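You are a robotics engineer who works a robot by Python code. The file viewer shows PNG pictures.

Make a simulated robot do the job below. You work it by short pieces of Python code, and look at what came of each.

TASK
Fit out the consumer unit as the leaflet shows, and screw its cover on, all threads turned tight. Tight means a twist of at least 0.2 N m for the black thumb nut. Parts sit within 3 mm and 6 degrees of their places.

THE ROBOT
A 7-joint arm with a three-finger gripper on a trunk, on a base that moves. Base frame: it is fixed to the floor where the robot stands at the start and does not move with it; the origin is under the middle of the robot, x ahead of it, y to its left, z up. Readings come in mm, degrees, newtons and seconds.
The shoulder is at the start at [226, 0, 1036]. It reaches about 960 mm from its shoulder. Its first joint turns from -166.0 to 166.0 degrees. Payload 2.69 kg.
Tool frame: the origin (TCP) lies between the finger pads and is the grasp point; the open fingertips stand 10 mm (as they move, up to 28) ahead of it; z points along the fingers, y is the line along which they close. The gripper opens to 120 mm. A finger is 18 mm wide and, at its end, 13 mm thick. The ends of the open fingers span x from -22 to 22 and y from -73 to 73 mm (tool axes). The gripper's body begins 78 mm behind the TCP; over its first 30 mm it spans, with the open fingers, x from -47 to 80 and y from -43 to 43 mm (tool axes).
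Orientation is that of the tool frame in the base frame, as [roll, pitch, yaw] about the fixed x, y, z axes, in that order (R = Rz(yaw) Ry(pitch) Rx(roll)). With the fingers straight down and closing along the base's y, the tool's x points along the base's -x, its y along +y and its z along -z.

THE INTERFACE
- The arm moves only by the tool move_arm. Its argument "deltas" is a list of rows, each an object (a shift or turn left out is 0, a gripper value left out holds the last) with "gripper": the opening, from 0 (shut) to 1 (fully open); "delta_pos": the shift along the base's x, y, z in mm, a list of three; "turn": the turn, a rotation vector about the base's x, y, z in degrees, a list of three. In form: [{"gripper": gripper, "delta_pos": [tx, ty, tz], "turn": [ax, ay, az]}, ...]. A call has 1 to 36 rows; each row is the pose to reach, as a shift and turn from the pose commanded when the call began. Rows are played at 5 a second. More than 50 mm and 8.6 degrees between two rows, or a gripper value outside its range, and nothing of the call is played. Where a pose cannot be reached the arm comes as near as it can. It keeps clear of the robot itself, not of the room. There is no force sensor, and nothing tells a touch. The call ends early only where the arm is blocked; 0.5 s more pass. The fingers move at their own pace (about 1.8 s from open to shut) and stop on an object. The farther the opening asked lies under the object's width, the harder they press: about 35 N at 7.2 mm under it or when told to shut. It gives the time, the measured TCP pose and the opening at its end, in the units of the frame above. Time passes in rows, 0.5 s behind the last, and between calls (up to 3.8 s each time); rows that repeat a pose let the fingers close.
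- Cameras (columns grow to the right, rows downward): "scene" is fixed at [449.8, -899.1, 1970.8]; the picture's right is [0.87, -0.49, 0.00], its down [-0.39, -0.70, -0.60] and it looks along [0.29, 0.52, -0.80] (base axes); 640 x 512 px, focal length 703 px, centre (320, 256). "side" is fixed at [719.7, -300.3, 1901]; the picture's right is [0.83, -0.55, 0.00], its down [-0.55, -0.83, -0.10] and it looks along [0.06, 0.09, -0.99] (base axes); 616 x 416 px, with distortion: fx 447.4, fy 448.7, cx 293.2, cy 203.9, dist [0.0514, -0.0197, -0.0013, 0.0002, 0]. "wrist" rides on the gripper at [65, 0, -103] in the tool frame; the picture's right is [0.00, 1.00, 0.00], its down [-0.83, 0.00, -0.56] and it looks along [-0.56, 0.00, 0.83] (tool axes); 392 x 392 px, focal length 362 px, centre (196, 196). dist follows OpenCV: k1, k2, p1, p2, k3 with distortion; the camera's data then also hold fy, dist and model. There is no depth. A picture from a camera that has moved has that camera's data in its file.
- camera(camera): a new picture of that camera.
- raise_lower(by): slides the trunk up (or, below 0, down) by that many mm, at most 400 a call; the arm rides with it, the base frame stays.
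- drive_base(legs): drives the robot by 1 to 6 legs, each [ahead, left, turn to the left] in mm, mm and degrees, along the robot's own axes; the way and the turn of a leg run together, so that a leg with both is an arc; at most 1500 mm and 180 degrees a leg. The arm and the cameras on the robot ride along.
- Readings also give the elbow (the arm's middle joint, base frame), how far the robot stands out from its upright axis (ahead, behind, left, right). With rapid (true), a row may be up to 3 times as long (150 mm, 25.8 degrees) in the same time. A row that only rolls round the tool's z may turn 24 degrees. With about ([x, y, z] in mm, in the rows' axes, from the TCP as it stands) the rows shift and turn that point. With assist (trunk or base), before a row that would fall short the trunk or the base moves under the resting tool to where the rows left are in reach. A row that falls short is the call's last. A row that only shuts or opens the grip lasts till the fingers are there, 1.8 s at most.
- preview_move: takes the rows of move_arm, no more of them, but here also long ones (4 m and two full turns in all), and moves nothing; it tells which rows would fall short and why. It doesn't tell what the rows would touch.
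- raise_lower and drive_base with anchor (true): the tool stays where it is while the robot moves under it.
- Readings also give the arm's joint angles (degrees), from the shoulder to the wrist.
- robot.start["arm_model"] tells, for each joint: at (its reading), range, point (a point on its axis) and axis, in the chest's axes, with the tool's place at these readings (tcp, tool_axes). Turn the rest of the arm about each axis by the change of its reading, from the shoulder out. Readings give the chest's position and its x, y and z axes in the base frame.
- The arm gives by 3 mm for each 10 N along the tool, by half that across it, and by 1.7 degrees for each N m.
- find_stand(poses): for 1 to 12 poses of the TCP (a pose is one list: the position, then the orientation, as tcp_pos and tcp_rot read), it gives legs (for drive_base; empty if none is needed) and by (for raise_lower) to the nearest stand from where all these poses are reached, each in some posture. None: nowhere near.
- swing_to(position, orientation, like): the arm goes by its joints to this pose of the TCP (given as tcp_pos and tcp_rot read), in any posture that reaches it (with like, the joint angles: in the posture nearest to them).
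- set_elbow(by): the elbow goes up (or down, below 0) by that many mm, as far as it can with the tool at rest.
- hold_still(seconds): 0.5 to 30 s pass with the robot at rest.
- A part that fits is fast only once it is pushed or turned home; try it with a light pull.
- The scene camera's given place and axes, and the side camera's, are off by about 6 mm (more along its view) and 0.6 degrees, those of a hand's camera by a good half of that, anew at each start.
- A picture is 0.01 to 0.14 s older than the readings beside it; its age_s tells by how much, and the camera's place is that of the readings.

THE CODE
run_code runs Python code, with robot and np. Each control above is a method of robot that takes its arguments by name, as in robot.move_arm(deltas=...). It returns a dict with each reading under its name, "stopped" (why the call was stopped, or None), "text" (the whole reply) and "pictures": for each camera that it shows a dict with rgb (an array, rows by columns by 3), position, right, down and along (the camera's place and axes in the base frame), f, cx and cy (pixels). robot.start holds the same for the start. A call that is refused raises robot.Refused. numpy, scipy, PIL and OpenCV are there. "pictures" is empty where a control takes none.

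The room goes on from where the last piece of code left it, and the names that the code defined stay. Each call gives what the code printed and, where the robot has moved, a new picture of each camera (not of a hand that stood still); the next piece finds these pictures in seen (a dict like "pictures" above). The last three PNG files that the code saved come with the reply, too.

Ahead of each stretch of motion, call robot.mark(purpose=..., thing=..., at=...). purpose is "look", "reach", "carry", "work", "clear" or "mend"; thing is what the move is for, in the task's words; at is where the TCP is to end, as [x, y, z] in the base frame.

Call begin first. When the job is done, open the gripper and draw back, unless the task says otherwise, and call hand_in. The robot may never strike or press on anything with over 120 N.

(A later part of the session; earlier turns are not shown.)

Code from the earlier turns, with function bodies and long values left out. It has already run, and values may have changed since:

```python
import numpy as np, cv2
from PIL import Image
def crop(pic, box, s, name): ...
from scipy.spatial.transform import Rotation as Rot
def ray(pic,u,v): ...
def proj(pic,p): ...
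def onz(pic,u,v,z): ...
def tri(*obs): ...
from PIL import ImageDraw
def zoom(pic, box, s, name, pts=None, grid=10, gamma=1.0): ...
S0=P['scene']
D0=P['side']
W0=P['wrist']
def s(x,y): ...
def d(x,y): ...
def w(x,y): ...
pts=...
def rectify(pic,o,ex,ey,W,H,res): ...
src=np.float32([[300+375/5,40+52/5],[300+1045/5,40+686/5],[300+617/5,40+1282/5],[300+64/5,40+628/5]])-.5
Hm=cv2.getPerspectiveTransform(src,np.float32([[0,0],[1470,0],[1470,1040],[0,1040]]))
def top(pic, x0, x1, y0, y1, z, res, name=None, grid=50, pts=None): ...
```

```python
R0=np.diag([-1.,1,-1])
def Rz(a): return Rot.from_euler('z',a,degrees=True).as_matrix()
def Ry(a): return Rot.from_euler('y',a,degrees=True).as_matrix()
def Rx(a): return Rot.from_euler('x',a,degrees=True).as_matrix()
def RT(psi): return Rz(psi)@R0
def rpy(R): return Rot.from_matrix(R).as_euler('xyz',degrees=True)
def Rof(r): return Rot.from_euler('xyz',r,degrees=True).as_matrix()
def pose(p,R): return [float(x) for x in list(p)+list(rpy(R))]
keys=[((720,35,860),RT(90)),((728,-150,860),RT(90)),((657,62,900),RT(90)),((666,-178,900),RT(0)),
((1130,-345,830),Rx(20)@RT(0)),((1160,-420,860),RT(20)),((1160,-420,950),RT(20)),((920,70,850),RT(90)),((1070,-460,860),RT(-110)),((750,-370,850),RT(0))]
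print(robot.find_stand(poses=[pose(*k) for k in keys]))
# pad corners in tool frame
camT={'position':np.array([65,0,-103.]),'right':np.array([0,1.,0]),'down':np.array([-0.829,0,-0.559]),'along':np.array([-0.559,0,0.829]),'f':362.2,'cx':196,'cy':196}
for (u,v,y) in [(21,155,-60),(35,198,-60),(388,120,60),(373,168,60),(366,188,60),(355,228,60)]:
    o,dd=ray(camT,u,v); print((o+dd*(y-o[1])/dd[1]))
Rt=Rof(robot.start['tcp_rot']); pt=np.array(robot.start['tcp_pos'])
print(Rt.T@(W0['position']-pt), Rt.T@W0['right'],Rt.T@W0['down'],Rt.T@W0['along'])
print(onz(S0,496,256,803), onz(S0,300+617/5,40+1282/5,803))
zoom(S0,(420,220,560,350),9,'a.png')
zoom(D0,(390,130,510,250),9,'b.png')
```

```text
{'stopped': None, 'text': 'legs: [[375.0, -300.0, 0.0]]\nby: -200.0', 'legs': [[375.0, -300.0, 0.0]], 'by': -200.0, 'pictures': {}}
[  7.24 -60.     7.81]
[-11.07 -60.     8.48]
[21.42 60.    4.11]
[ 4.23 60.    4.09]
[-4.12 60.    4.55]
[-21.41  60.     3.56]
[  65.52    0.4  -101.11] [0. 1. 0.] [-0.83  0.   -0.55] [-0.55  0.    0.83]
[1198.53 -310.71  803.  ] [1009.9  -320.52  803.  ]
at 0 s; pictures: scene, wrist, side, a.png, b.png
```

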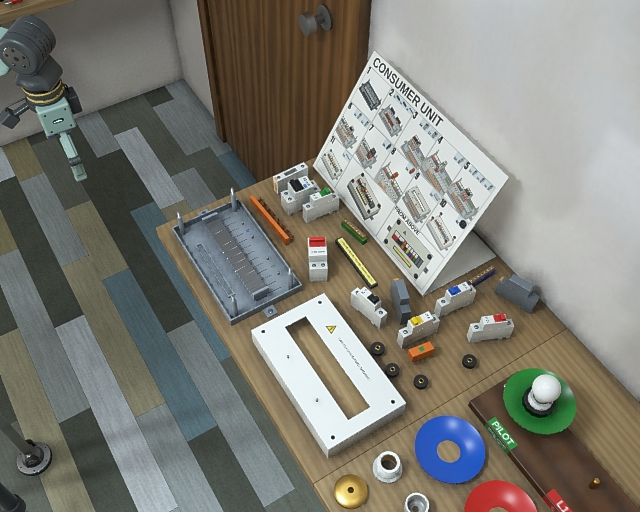

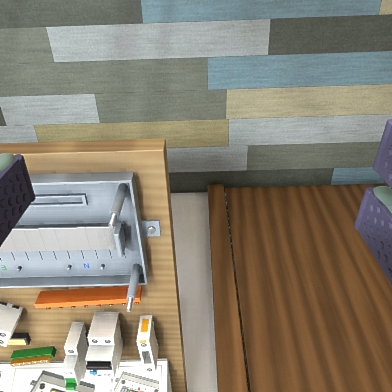

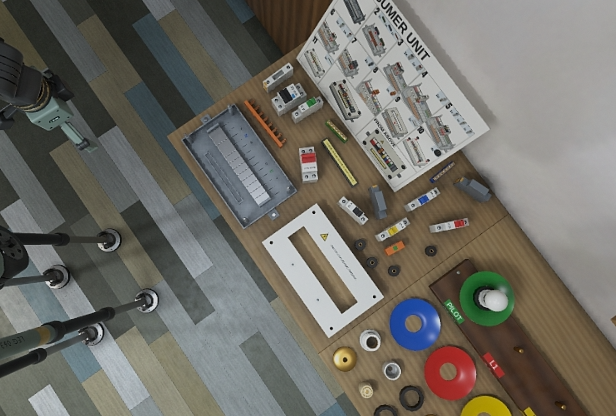

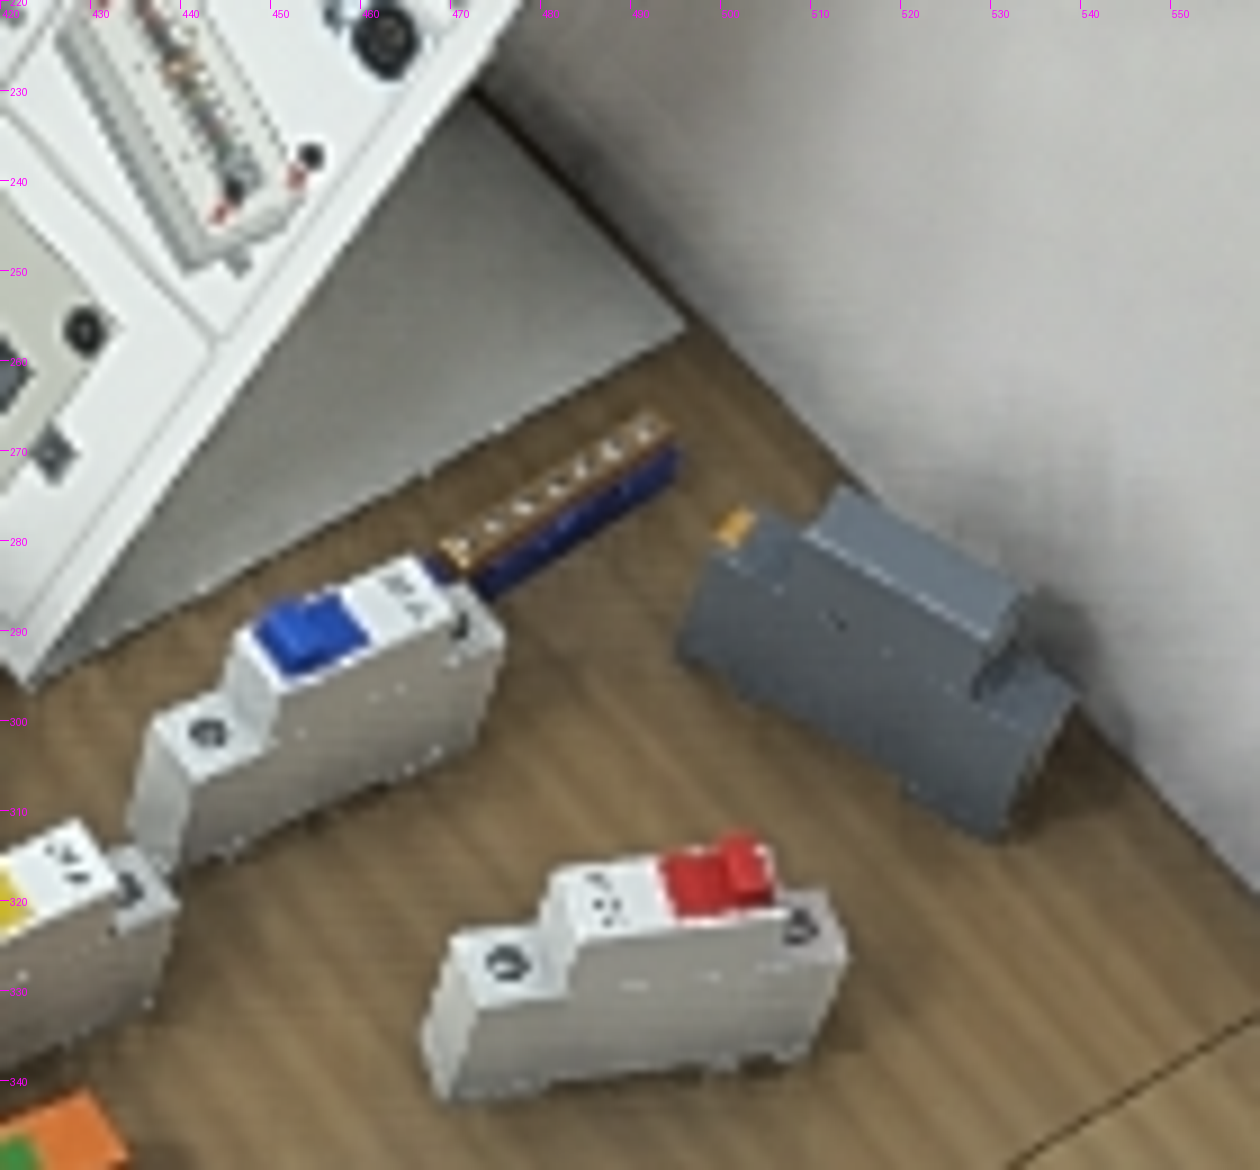

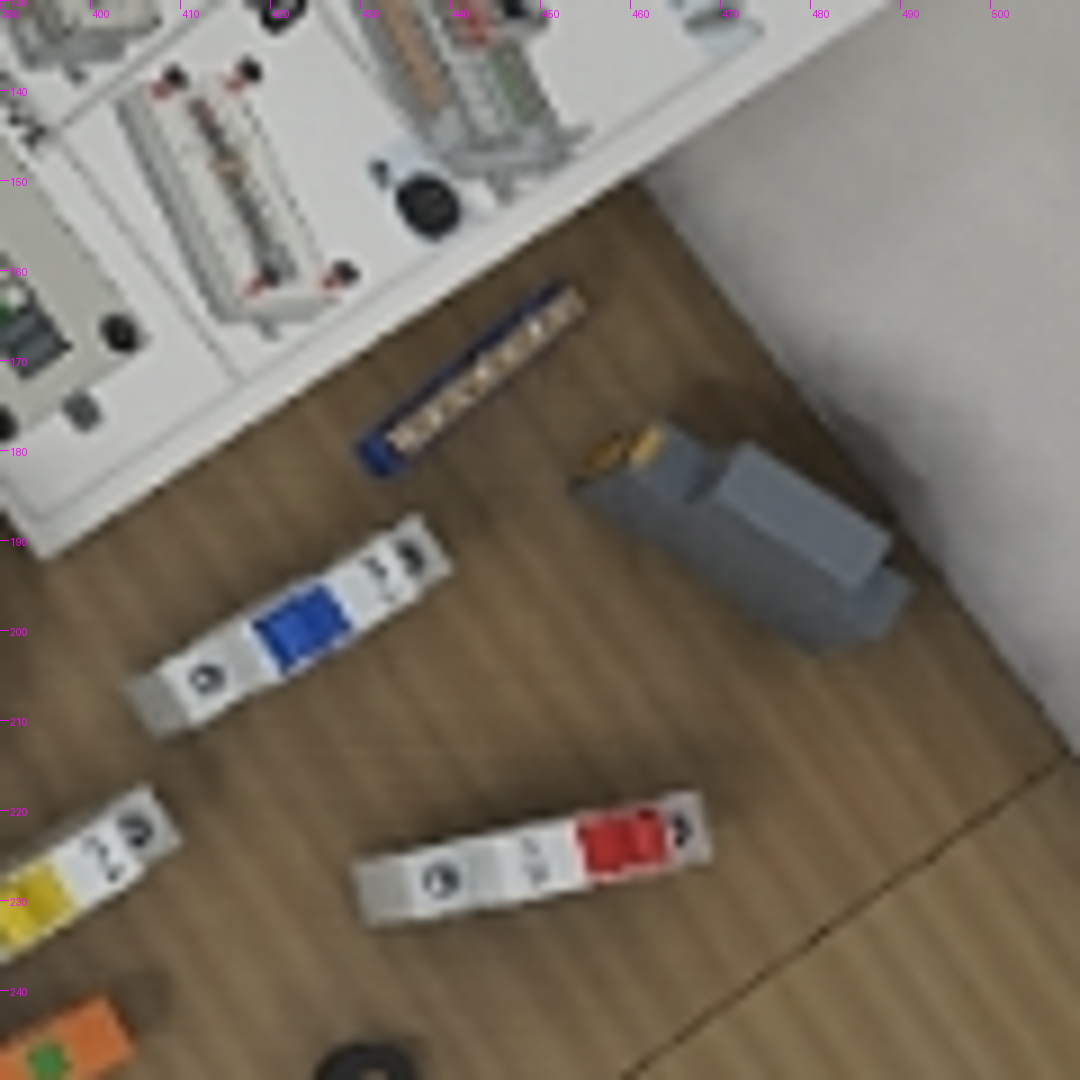

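```python
AM=robot.start['arm_model']
q0=np.array(AM['at']); AX=np.array(AM['axis']); AX/=np.linalg.norm(AX,axis=1)[:,None]; PT=np.array(AM['point']); RNG=np.array(AM['range'])
T0=np.array(AM['tcp']); TA=np.array(AM['tool_axes']).T
def fk(q,full=False):
    R=np.eye(3); t=np.zeros(3); ax=[];pp=[]
    for i in range(7):
        a=R@AX[i]; p=R@PT[i]+t; ax.append(a); pp.append(p)
        Ri=Rot.from_rotvec(a*np.radians(q[i]-q0[i])).as_matrix()
        R=Ri@R; t=Ri@(t-p)+p
    if full: return R@T0+t,R@TA,np.array(ax),np.array(pp)
    return R@T0+t,R@TA
def ik(p,R,q,it=60):
    q=np.array(q,float)
    for _ in range(it):
        pc,Rc,ax,pp=fk(q,True)
        e=np.r_[(p-pc)/300,Rot.from_matrix(R@Rc.T).as_rotvec()]
        if np.linalg.norm(e)<1e-3: return q
        J=np.r_[np.cross(ax,pc-pp).T/300,ax.T]
        dq=J.T@np.linalg.solve(J@J.T+1e-3*np.eye(6),e)
        dq=np.degrees(dq); dq*=min(1,20/np.abs(dq).max())
        q=np.clip(q+dq,RNG[:,0],RNG[:,1])
    return None
rng=np.random.default_rng(0)
def best(p,R,chest,n=12):
    out=[]
    for k in range(n):
        q=np.clip(q0+rng.normal(0,25,7)+np.array([50,0,0,0,0,0,-100])*rng.random(),RNG[:,0],RNG[:,1])
        q=ik(np.array(p)-chest,R,q)
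        if q is not None:
            m=np.minimum(q-RNG[:,0],RNG[:,1]-q)[:6].min(); out.append((m,q))
    return max(out,key=lambda x:x[0]) if out else (-1,None)
keys2={'modL':((720,35,870),RT(90)),'modR':((728,-150,870),RT(90)),'modR hi':((728,-150,950),RT(90)),'nutNL':((657,62,900),RT(90)),'nutNR':((666,-178,900),RT(90)),
'blue':((1130,-345,830),Rx(20)@RT(0)),'blank':((1150,-410,870),Ry(-15)@RT(20)),'spd':((920,70,850),RT(90)),'red':((1060,-455,870),RT(70)),'cover':((750,-370,850),RT(90)),'coverhi':((725,-150,960),RT(90))}
for st in [(230,-300,0),(230,-300,-80),(200,-330,0),(200,-330,-80),(250,-350,-60)]:
    ch=np.array([126.3+st[0],st[1],1035.8+st[2]])
    print(st,{k:round(best(*v,ch,6)[0]) for k,v in keys2.items()})
```

```text
(230, -300, 0) {'modL': 21, 'modR': 8, 'modR hi': 13, 'nutNL': 16, 'nutNR': -1, 'blue': 22, 'blank': 29, 'spd': 25, 'red': 24, 'cover': 6, 'coverhi': 13}
(230, -300, -80) {'modL': 19, 'modR': 13, 'modR hi': 14, 'nutNL': 8, 'nutNR': 5, 'blue': 12, 'blank': 24, 'spd': 18, 'red': 10, 'cover': 10, 'coverhi': 11}
(200, -330, 0) {'modL': 4, 'modR': 15, 'modR hi': 7, 'nutNL': 12, 'nutNR': 5, 'blue': 23, 'blank': 30, 'spd': 22, 'red': 23, 'cover': 10, 'coverhi': 18}
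(200, -330, -80) {'modL': 18, 'modR': 12, 'modR hi': 11, 'nutNL': 12, 'nutNR': 11, 'blue': 13, 'blank': 23, 'spd': 17, 'red': 17, 'cover': 14, 'coverhi': 9}
(250, -350, -60) {'modL': 6, 'modR': 13, 'modR hi': 12, 'nutNL': 18, 'nutNR': 2, 'blue': 18, 'blank': 25, 'spd': 16, 'red': 17, 'cover': 4, 'coverhi': 0}
at 0 s; pictures: none, as the robot has not moved
```

```python
LOG=[]; PICS={}
def info(r):
    print('t',r.get('time'),'stopped',r.get('stopped'),'tcp',r.get('tcp_pos'),r.get('tcp_rot'),'open',r.get('opening'),'q',r.get('joint angles'))
robot.mark(purpose='look',thing='leaflet',at=[709,-190,988])
r=robot.drive_base(legs=[[200,-330,0]]); print(r['text'])
r1=r
r=robot.raise_lower(by=-60); print(r['text'])
r2=r
for c in ['wrist']:
    p=robot.camera(camera=c); print(p['text']); print({k:v for k,v in p['pictures'][c].items() if k!='rgb'})
```

```text
time: 3.1
tcp_pos: [708.7, -196.0, 1047.9]
tcp_rot: [179.9, 0.1, 180.0]
opening: 120.1
joint angles: [-91.6, 103.9, 54.1, 123.9, 56.7, 109.8, 137.2]
elbow: [444.3, 6.4, 1142.9]
trunk travel left (down, up): [-613.0, 0.0]
robot x, y, heading: [199.1, -336.9, 0.2]
stands out: [560.0, 306.0, 419.0, 306.0]
chest position: [325.6, -335.9, 1036.7]
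chest axes: [[1.0, 0.0001, -0.0003], [-0.0001, 1.0, 0.0001], [0.0003, -0.0001, 1.0]]
time: 4.4
tcp_pos: [708.2, -195.6, 987.7]
tcp_rot: [180.0, 0.1, 180.0]
opening: 120.1
joint angles: [-91.5, 103.8, 54.0, 123.9, 56.7, 109.9, 137.1]
elbow: [444.3, 5.9, 1084.1]
trunk travel left (down, up): [-553.0, 60.0]
robot x, y, heading: [198.9, -336.7, 0.2]
stands out: [560.0, 306.0, 419.0, 306.0]
chest position: [325.8, -334.1, 975.9]
chest axes: [[1.0, 0.0001, 0.0002], [-0.0001, 1.0, 0.0001], [-0.0002, -0.0001, 1.0]]
taken
{'position': array([ 643.7, -195.2, 1090.5]), 'right': array([-0.,  1.,  0.]), 'down': array([0.83, 0.  , 0.56]), 'along': array([ 0.56,  0.  , -0.83]), 'f': 362.2, 'cx': 196.0, 'cy': 196.0, 'age_s': 0.032}
at 4 s; pictures: scene, wrist, side
```

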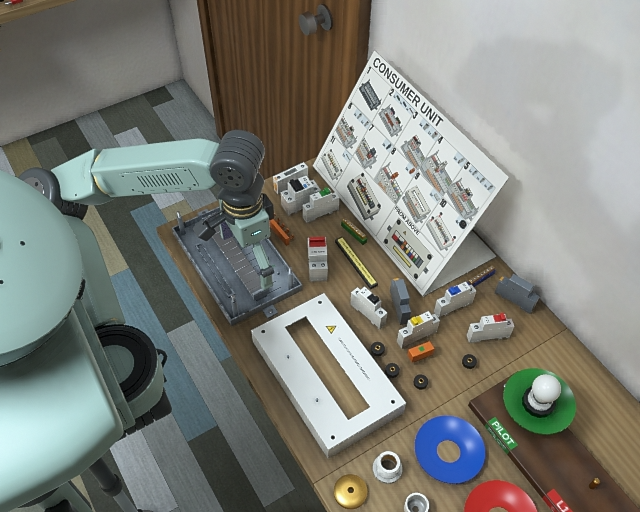

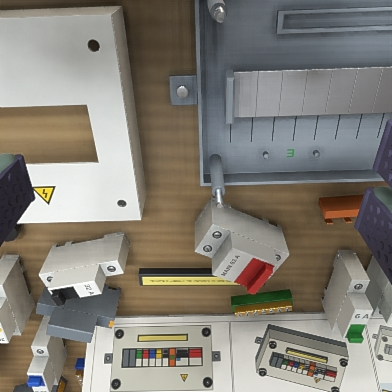

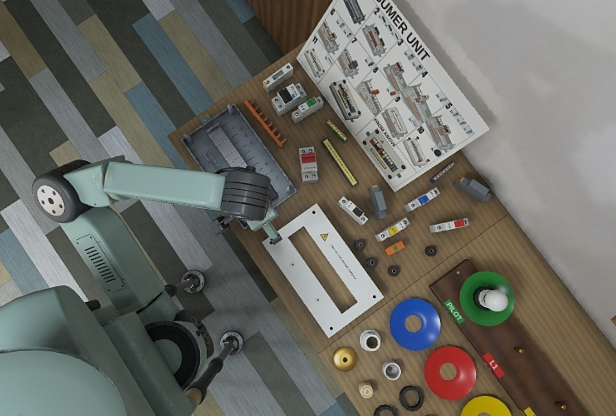

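```python
PICS['w0']=W0; PICS['w1']=seen['wrist']
# state: x,y,z,psi,rx,ry,grip(mm)
def RS(s): return Rx(s[4])@Ry(s[5])@Rz(s[3])@R0
CUR=np.array([708.5,-195.6,987.6,0,0,0,120.])
def plan(wps,acc=500.):
    """wps: list of dict(s=state, v=mm/s, b=blend mm). returns states at 5 Hz"""
    P_=[CUR.copy()]+[np.array(w['s'],float) for w in wps]
    def dist(a,b):
        ang=np.linalg.norm((b-a)[3:6])
        return max(np.linalg.norm((b-a)[:3]),ang*5.85,1e-6)
    L=[dist(P_[i],P_[i+1]) for i in range(len(wps))]
    pts=[P_[0]];vs=[wps[0].get('v',235)]
    start=P_[0]
    for i,w in enumerate(wps):
        v=w.get('v',235); b=w.get('b',0) if i<len(wps)-1 else 0
        if b>0:
            b1=min(b,L[i]*0.5); b2=min(b,L[i+1]*0.5)
            A=P_[i+1]+(P_[i]-P_[i+1])*b1/L[i]; B=P_[i+1]+(P_[i+2]-P_[i+1])*b2/L[i+1]
        else: A=P_[i+1]
        n=max(2,int(dist(start,A)/0.5))
        for t in np.linspace(0,1,n+1)[1:]: pts.append(start+(A-start)*t); vs.append(v)
        if b>0:
            n=max(4,int((b1+b2)/0.5)); v2=wps[i+1].get('v',235)
            for t in np.linspace(0,1,n+1)[1:]:
                pts.append((1-t)**2*A+2*t*(1-t)*P_[i+1]+t*t*B); vs.append(v+(v2-v)*t)
            start=B
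        else:
            start=A
            if i<len(wps)-1: vs[-1]=min(v,wps[i+1].get('v',235),w.get('vc',40))
    pts=np.array(pts); vs=np.array(vs,float)
    ds=np.array([dist(pts[i],pts[i+1]) for i in range(len(pts)-1)])
    vs[0]=min(vs[0],40); vs[-1]=min(vs[-1],20)
    for i in range(1,len(vs)): vs[i]=min(vs[i],np.sqrt(vs[i-1]**2+2*acc*ds[i-1]))
    for i in range(len(vs)-2,-1,-1): vs[i]=min(vs[i],np.sqrt(vs[i+1]**2+2*acc*ds[i]))
    t=np.r_[0,np.cumsum(2*ds/(vs[1:]+vs[:-1]))]
    n=max(1,int(np.ceil(t[-1]/0.2))); ts=np.linspace(0,t[-1],n+1)[1:]
    return np.stack([np.interp(ts,t,pts[:,k]) for k in range(7)],1)
def rows_of(states,base):
    Rb=RS(base); out=[]
    for s_ in states:
        out.append({'gripper':float(np.clip(s_[6]/120,0,1)),'delta_pos':[float(x) for x in s_[:3]-base[:3]],
                    'turn':[float(x) for x in Rot.from_matrix(RS(s_)@Rb.T).as_rotvec(degrees=True)]})
    return out
def W(x,y,z,psi=None,rx=0,ry=0,g=None,**k):
    return dict(s=[x,y,z,np.nan if psi is None else psi,rx,ry,np.nan if g is None else g],**k)
def fill(wps):
    last=CUR.copy()
    for w in wps:
        s_=np.array(w['s'],float); s_=np.where(np.isnan(s_),last,s_); w['s']=s_; last=s_
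    return wps
LAST={}
def resid(r,s_):
    dp=np.array(r['tcp_pos'])-s_[:3]
    dr=Rot.from_matrix(Rof(r['tcp_rot'])@RS(s_).T).as_rotvec(degrees=True)
    return dp,dr
def play(states,**kw):
    global CUR,LAST
    n=len(states); k=int(np.ceil(n/36)); 
    for ch in np.array_split(np.array(states),k):
        r=robot.move_arm(deltas=rows_of(ch,CUR),**kw); LAST=r
        CUR=ch[-1].copy()
        dp,dr=resid(r,CUR); LOG.append((CUR.copy(),dp,dr,r['opening'],r['joint angles']))
        print('t',r['time'],'cmd',CUR,'dp',dp,'dr',dr,'open',r['opening'],'q',r['joint angles'])
        if r['stopped']: print('STOPPED',r['text']); raise RuntimeError('stopped')
    return r
def go(*wps,acc=500.,hold=0):
    st=plan(fill(list(wps)),acc)
    if hold: st=np.r_[st,np.repeat(st[-1:],hold,0)]
    return play(st)
def prev(*wps):
    st=plan(fill(list(wps))); n=len(st)
    if n>36: st=st[np.linspace(0,n-1,36).astype(int)]
    r=robot.preview_move(deltas=rows_of(st,CUR)); print(n,'rows;',r['text'])
def grip(g,n=1):
    s_=CUR.copy(); s_[6]=g
    return play([s_]*n)
def snap(name,cam='wrist'):
    p=robot.camera(camera=cam); pic=p['pictures'][cam]; pic['cmd']=CUR.copy(); pic['tcp']=LAST.get('tcp_pos'); pic['rot']=LAST.get('tcp_rot'); pic['open']=LAST.get('opening')
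    PICS[name]=pic; return pic
PICS['w1']['cmd']=CUR.copy()
prev(W(975,-215,968,0,0,-27))
robot.mark(purpose='look',thing='leaflet',at=[975,-215,968])
r=go(W(975,-215,968,0,0,-27)); print(r['text'], r['pictures'].keys())
p=snap('w2')
Image.fromarray(p['rgb'][::-1,::-1]).resize((1372,1372),Image.BICUBIC).save('a.png')
```

```text
8 rows; every row is in reach
t 6.4 cmd [ 975. -215.  968.    0.    0.  -27.  120.] dp [ 0.1  0.6 -1.5] dr [ 0.18  0.2  -0.11] open 120.1 q [-69.1, 103.7, 70.7, 103.3, 88.3, 83.8, 142.5]
time: 6.4
tcp_pos: [975.1, -214.4, 966.5]
tcp_rot: [179.8, 26.8, 179.8]
opening: 120.1
joint angles: [-69.1, 103.7, 70.7, 103.3, 88.3, 83.8, 142.5]
elbow: [580.0, -23.2, 1073.2]
joints allow a turn about the tool's z of: [30.0, -310.0]
trunk travel left (down, up): [-553.0, 60.0]
robot x, y, heading: [198.9, -336.7, 0.2]
stands out: [801.0, 306.0, 382.0, 306.0]
chest position: [326.0, -337.1, 976.0]
chest axes: [[1.0, 0.0001, -0.0001], [-0.0001, 1.0, 0.0], [0.0001, 0.0, 1.0]] dict_keys([])
at 6 s; pictures: scene, wrist, side, a.png
```

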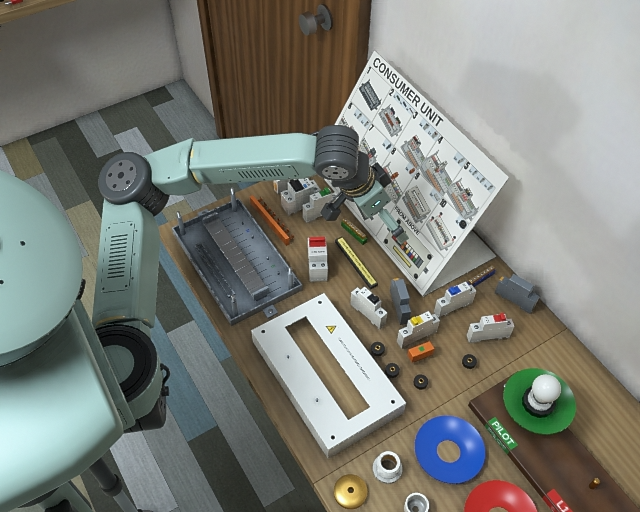

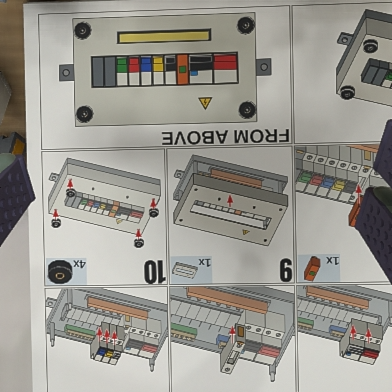

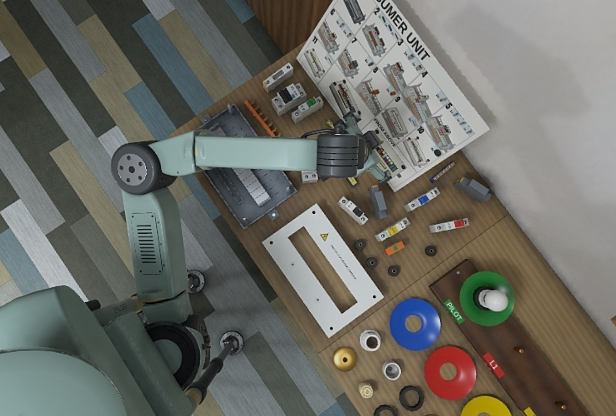

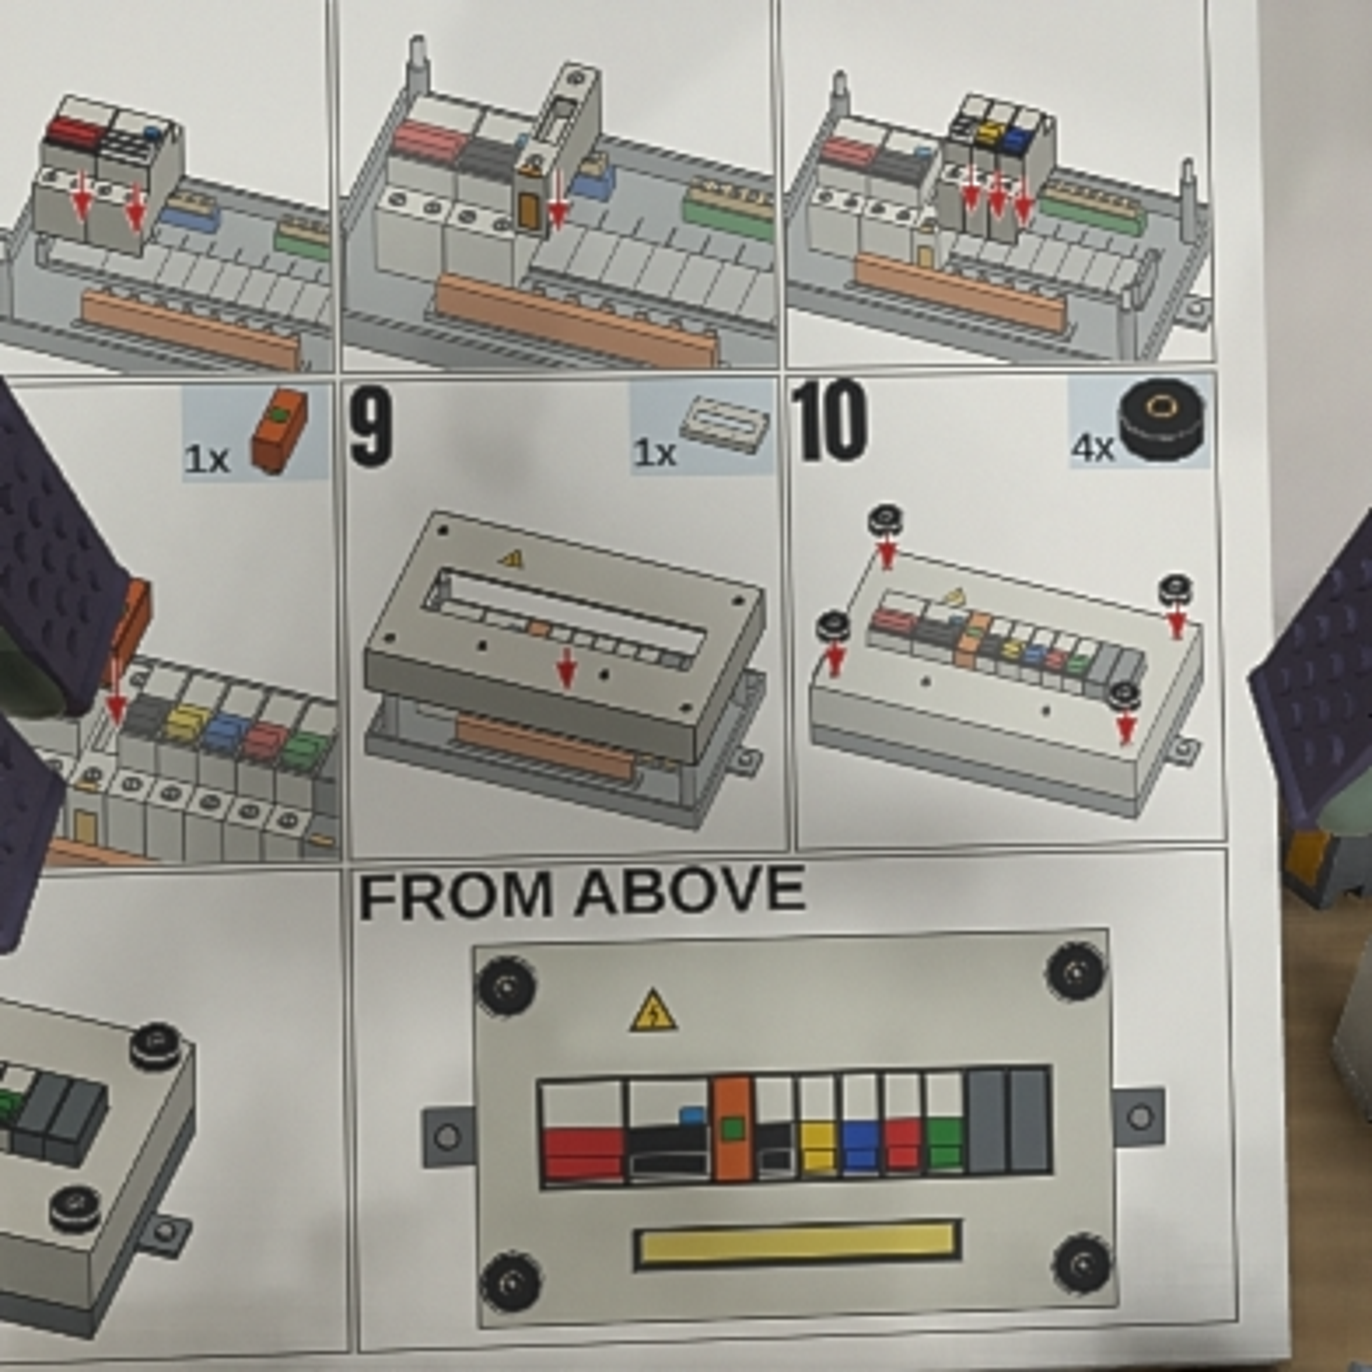

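```python
robot.mark(purpose='look',thing='leaflet',at=[975,-5,985])
r=go(W(975,-5,985,0,0,-27))
p=snap('w3')
Image.fromarray(p['rgb'][::-1,::-1]).resize((1372,1372),Image.BICUBIC).save('a.png')
```

```text
t 8.3 cmd [975.  -5. 985.   0.   0. -27. 120.] dp [ 1.1 -6.7  1.9] dr [ 0.18  0.1  -0.11] open 120.1 q [-75.6, 97.2, 64.5, 81.3, 89.9, 89.4, 172.9]
at 8 s; pictures: scene, wrist, side, a.png
```

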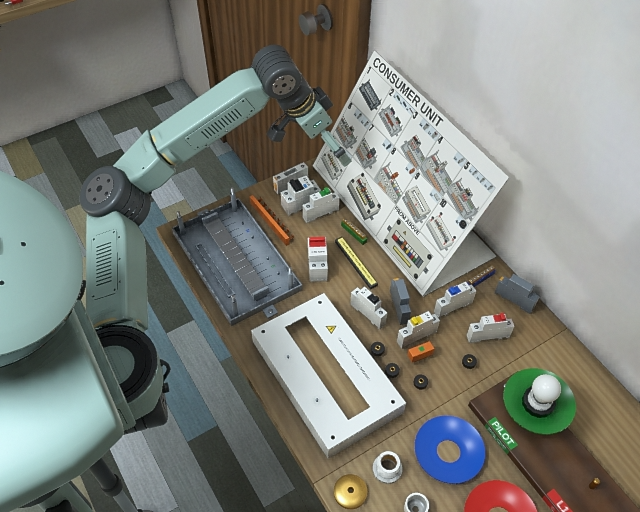

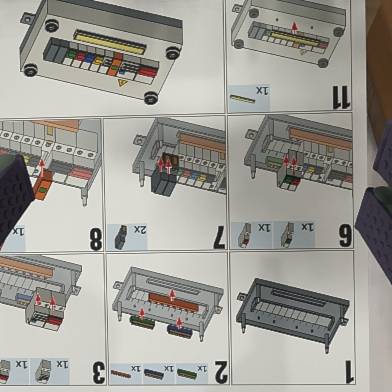

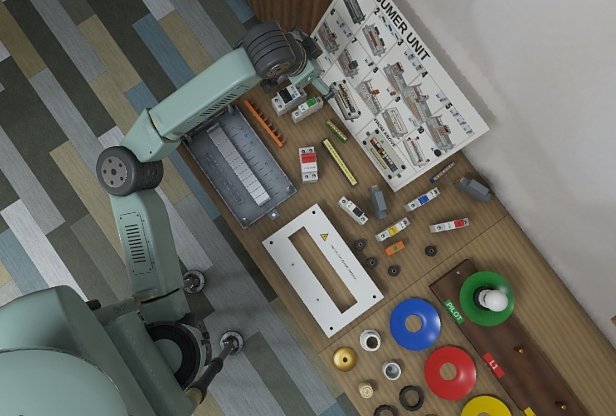

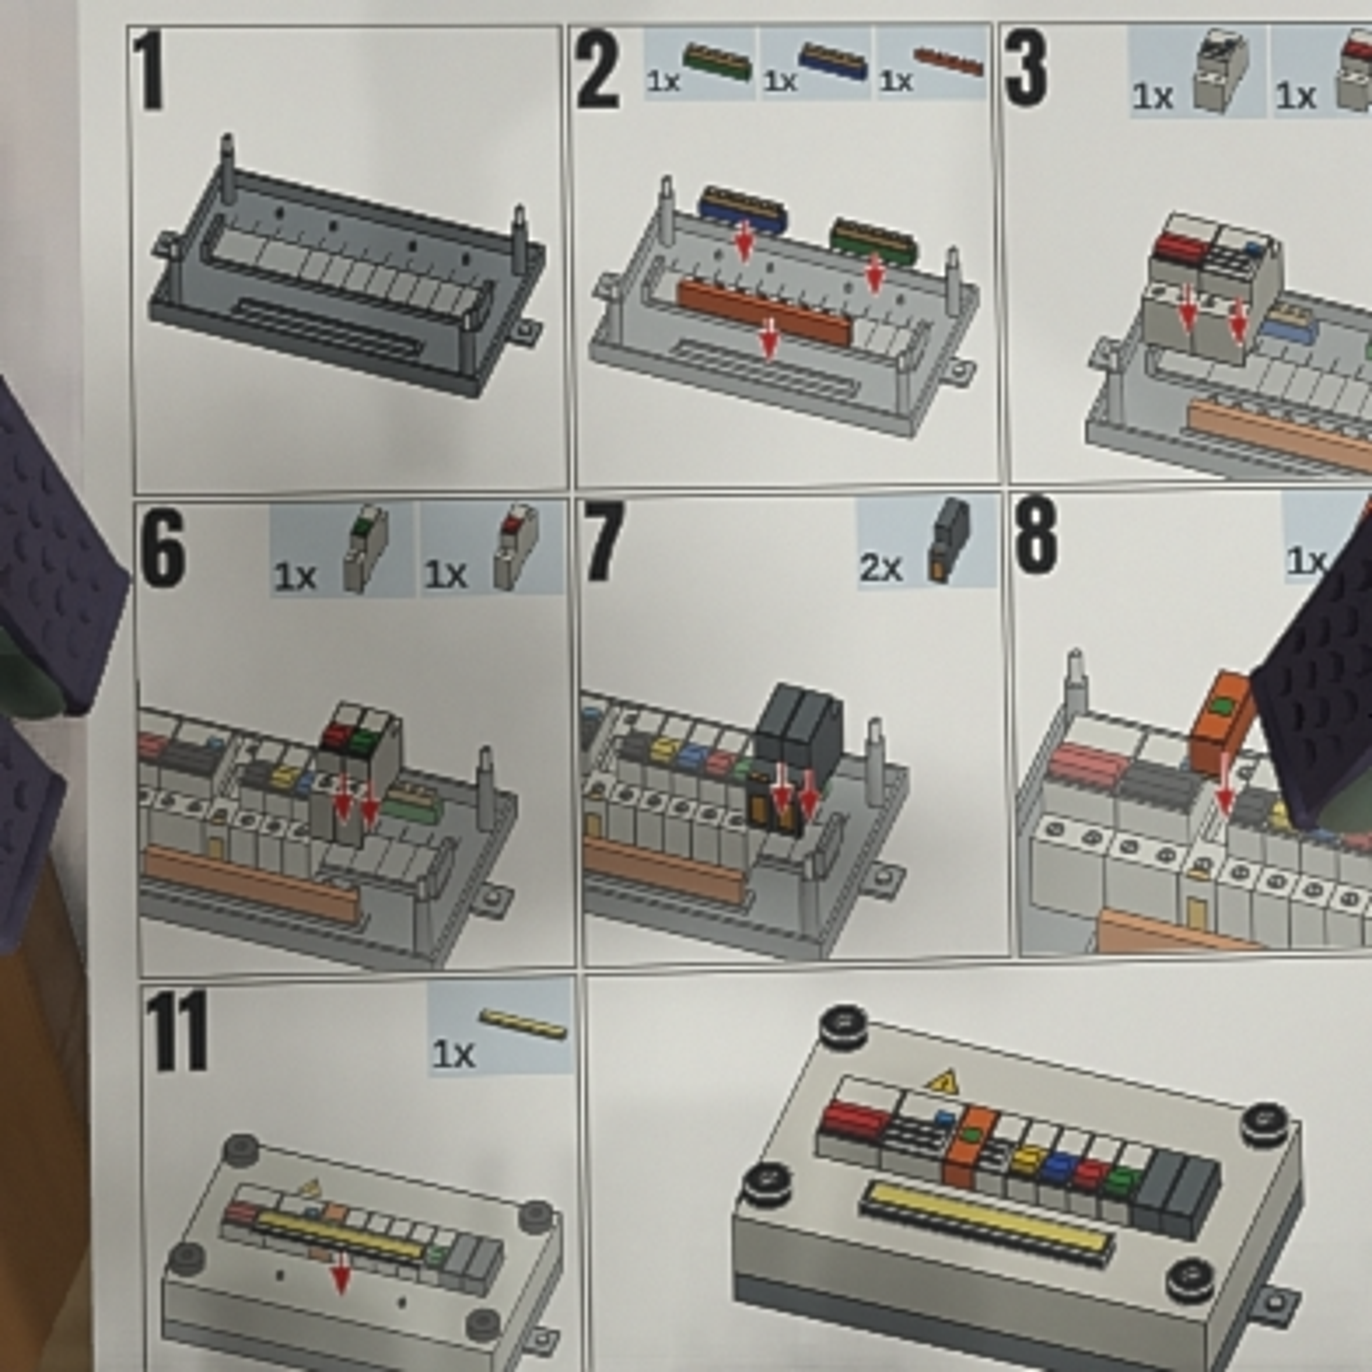

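```python
print(LAST['text'])
print(robot.camera(camera='wrist')['pictures']['wrist']['position'])
prev(W(975,-5,985.1,0,0,-27))
zoom(PICS['w1'],(170,0,392,240),5,'a.png')
zoom(PICS['w1'],(0,180,392,392),3.6,'b.png')
a=PICS['w3']['rgb'][::-1,::-1]
zoom(a,(160,0,290,140),8,'c.png',grid=0)
```

```text
time: 8.3
tcp_pos: [976.1, -11.7, 986.9]
tcp_rot: [179.8, 26.9, 179.8]
opening: 120.1
joint angles: [-75.6, 97.2, 64.5, 81.3, 89.9, 89.4, 172.9]
elbow: [544.3, -0.6, 1035.4]
out of reach, approached as far as the arm can: row 7 (row 7: joint 7 at its end (1 is at the shoulder); short by 7.0 mm and 0.0 degrees)
joints allow a turn about the tool's z of: [0.0, -340.0]
trunk travel left (down, up): [-553.0, 60.0]
robot x, y, heading: [199.0, -336.7, 0.2]
stands out: [800.0, 306.0, 407.0, 306.0]
chest position: [325.8, -336.1, 975.1]
chest axes: [[1.0, 0.0001, 0.0002], [-0.0001, 1.0, 0.0001], [-0.0002, -0.0001, 1.0]]
[ 871.   -11.1 1049.2]
1 rows; every row is in reach
at 8 s; pictures: scene, wrist, side, a.png, b.png, c.png
```

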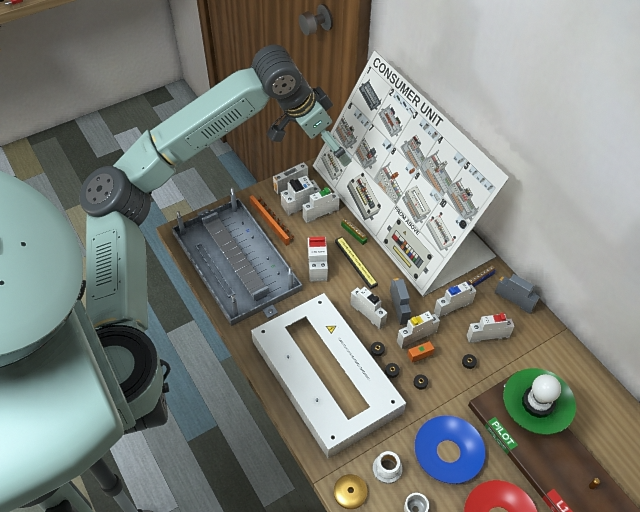

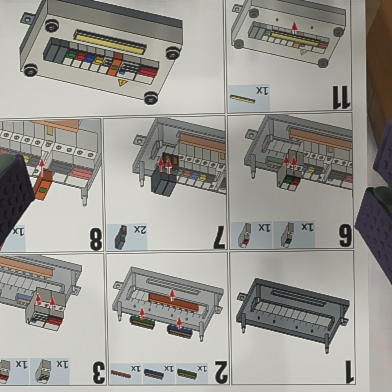

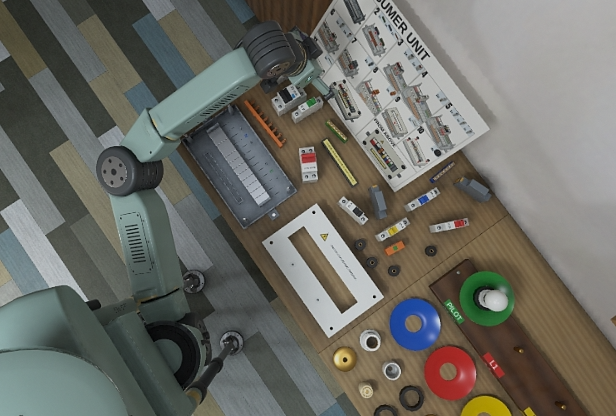

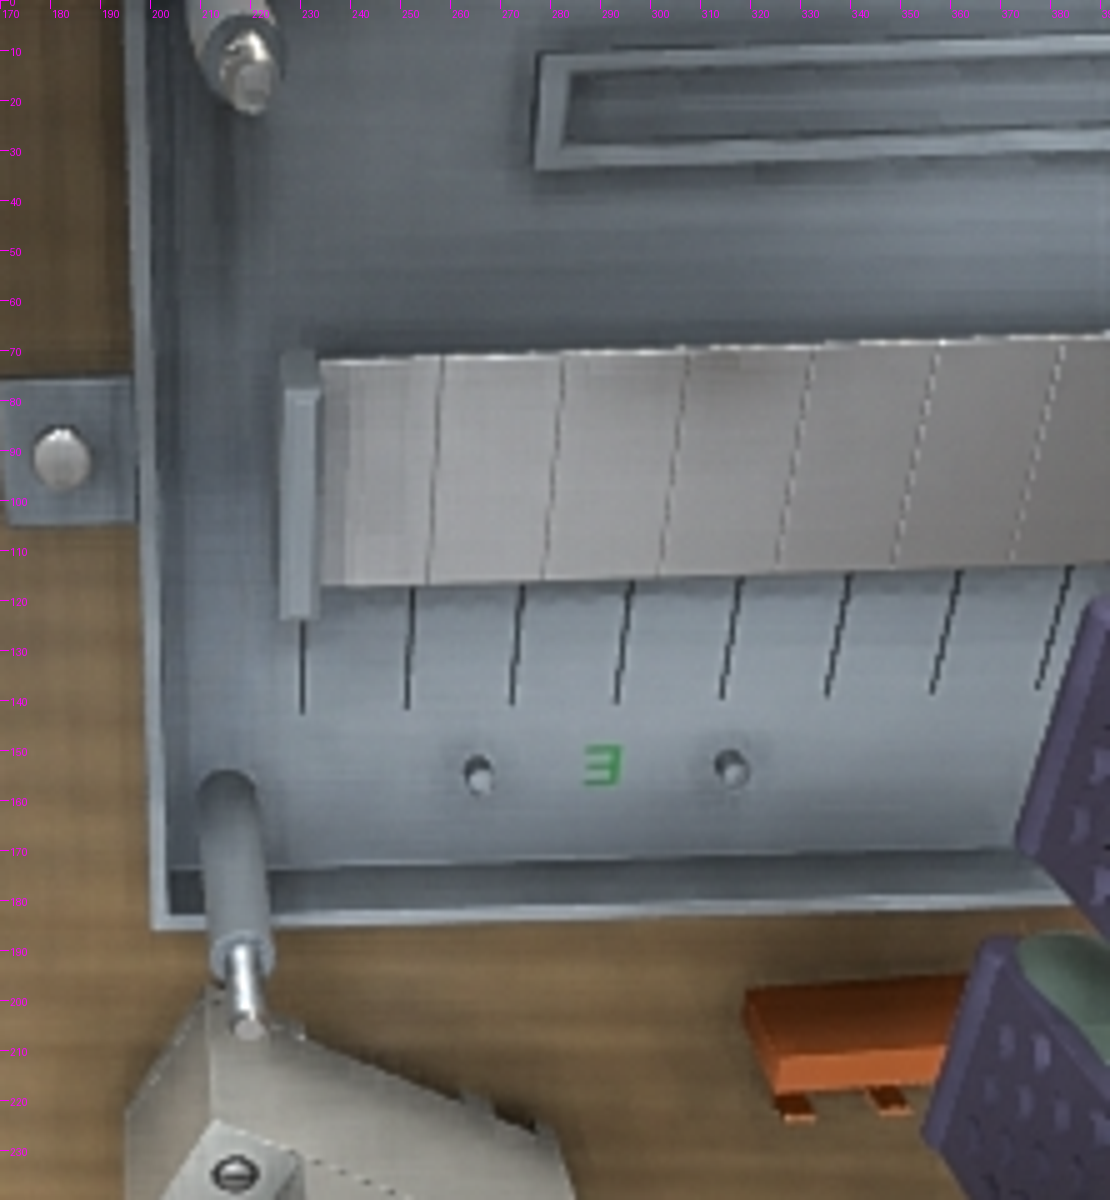

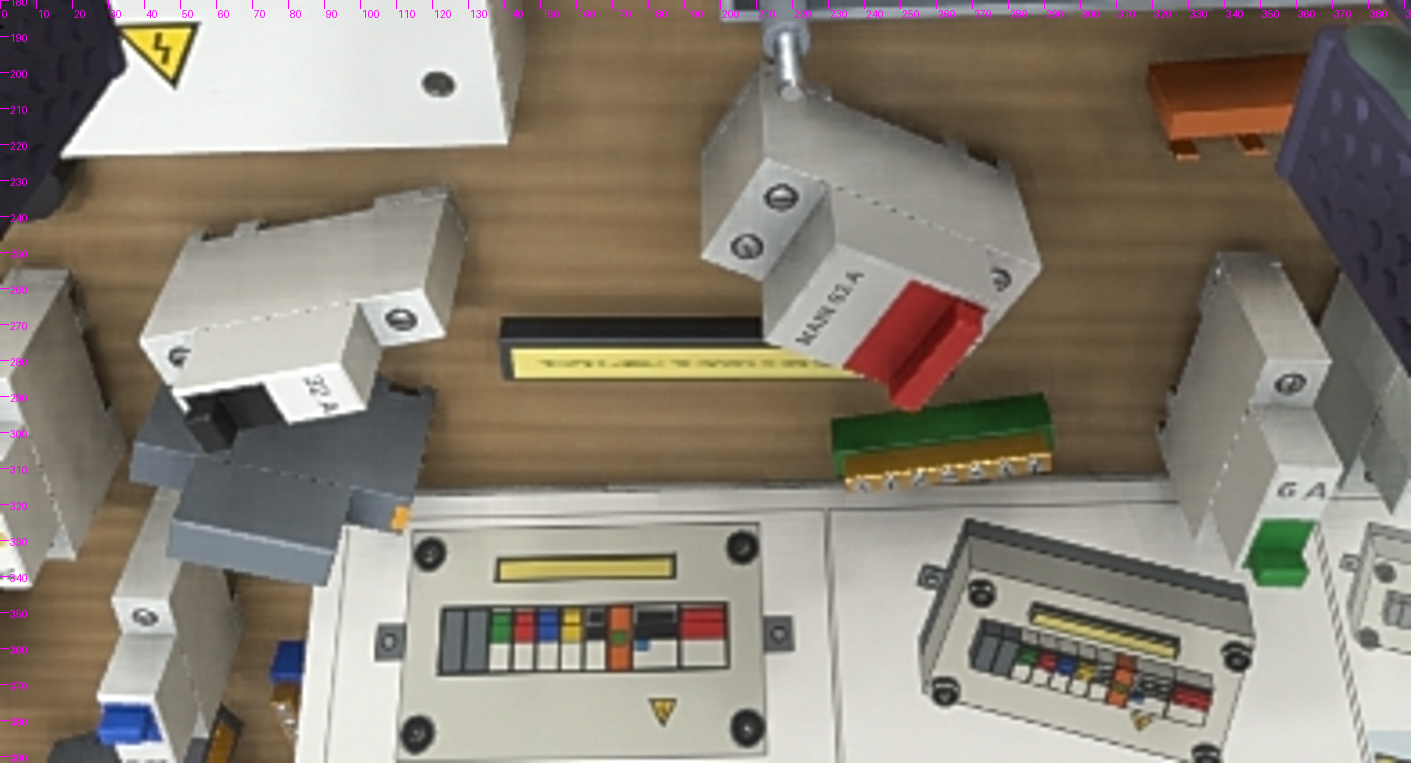

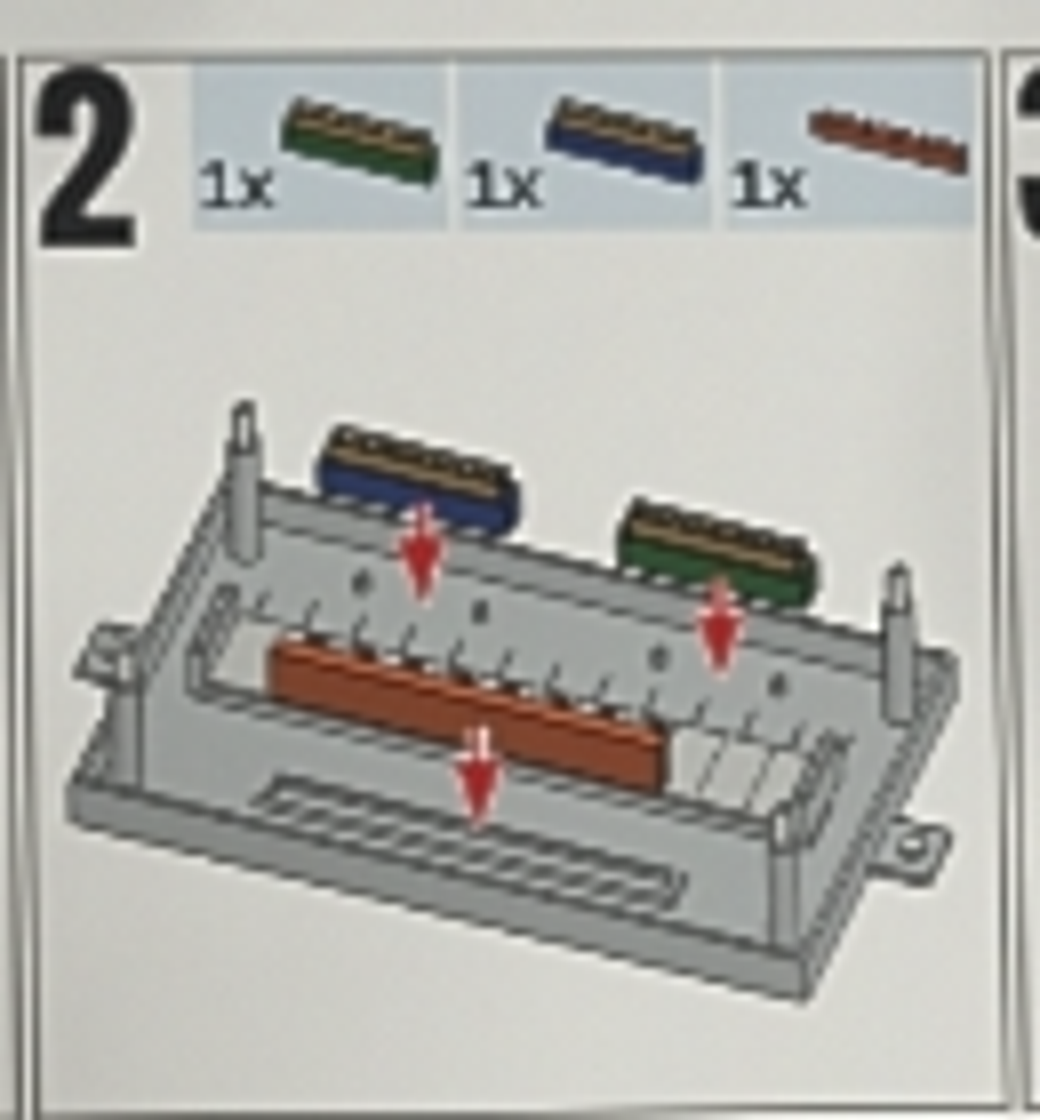

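```python
CUR=np.array([975.6,-11.8,986.5,0,0,-27,120.])
PICS['w3']['cmd']=CUR.copy()
PICS['S0']=S0; PICS['D0']=D0
zoom(S0,(335,265,525,400),7,'a.png')
zoom(D0,(325,165,485,290),8,'b.png')
zoom(S0,(240,285,420,465),6,'c.png')
```

```text
at 8 s; pictures: a.png, b.png, c.png
```

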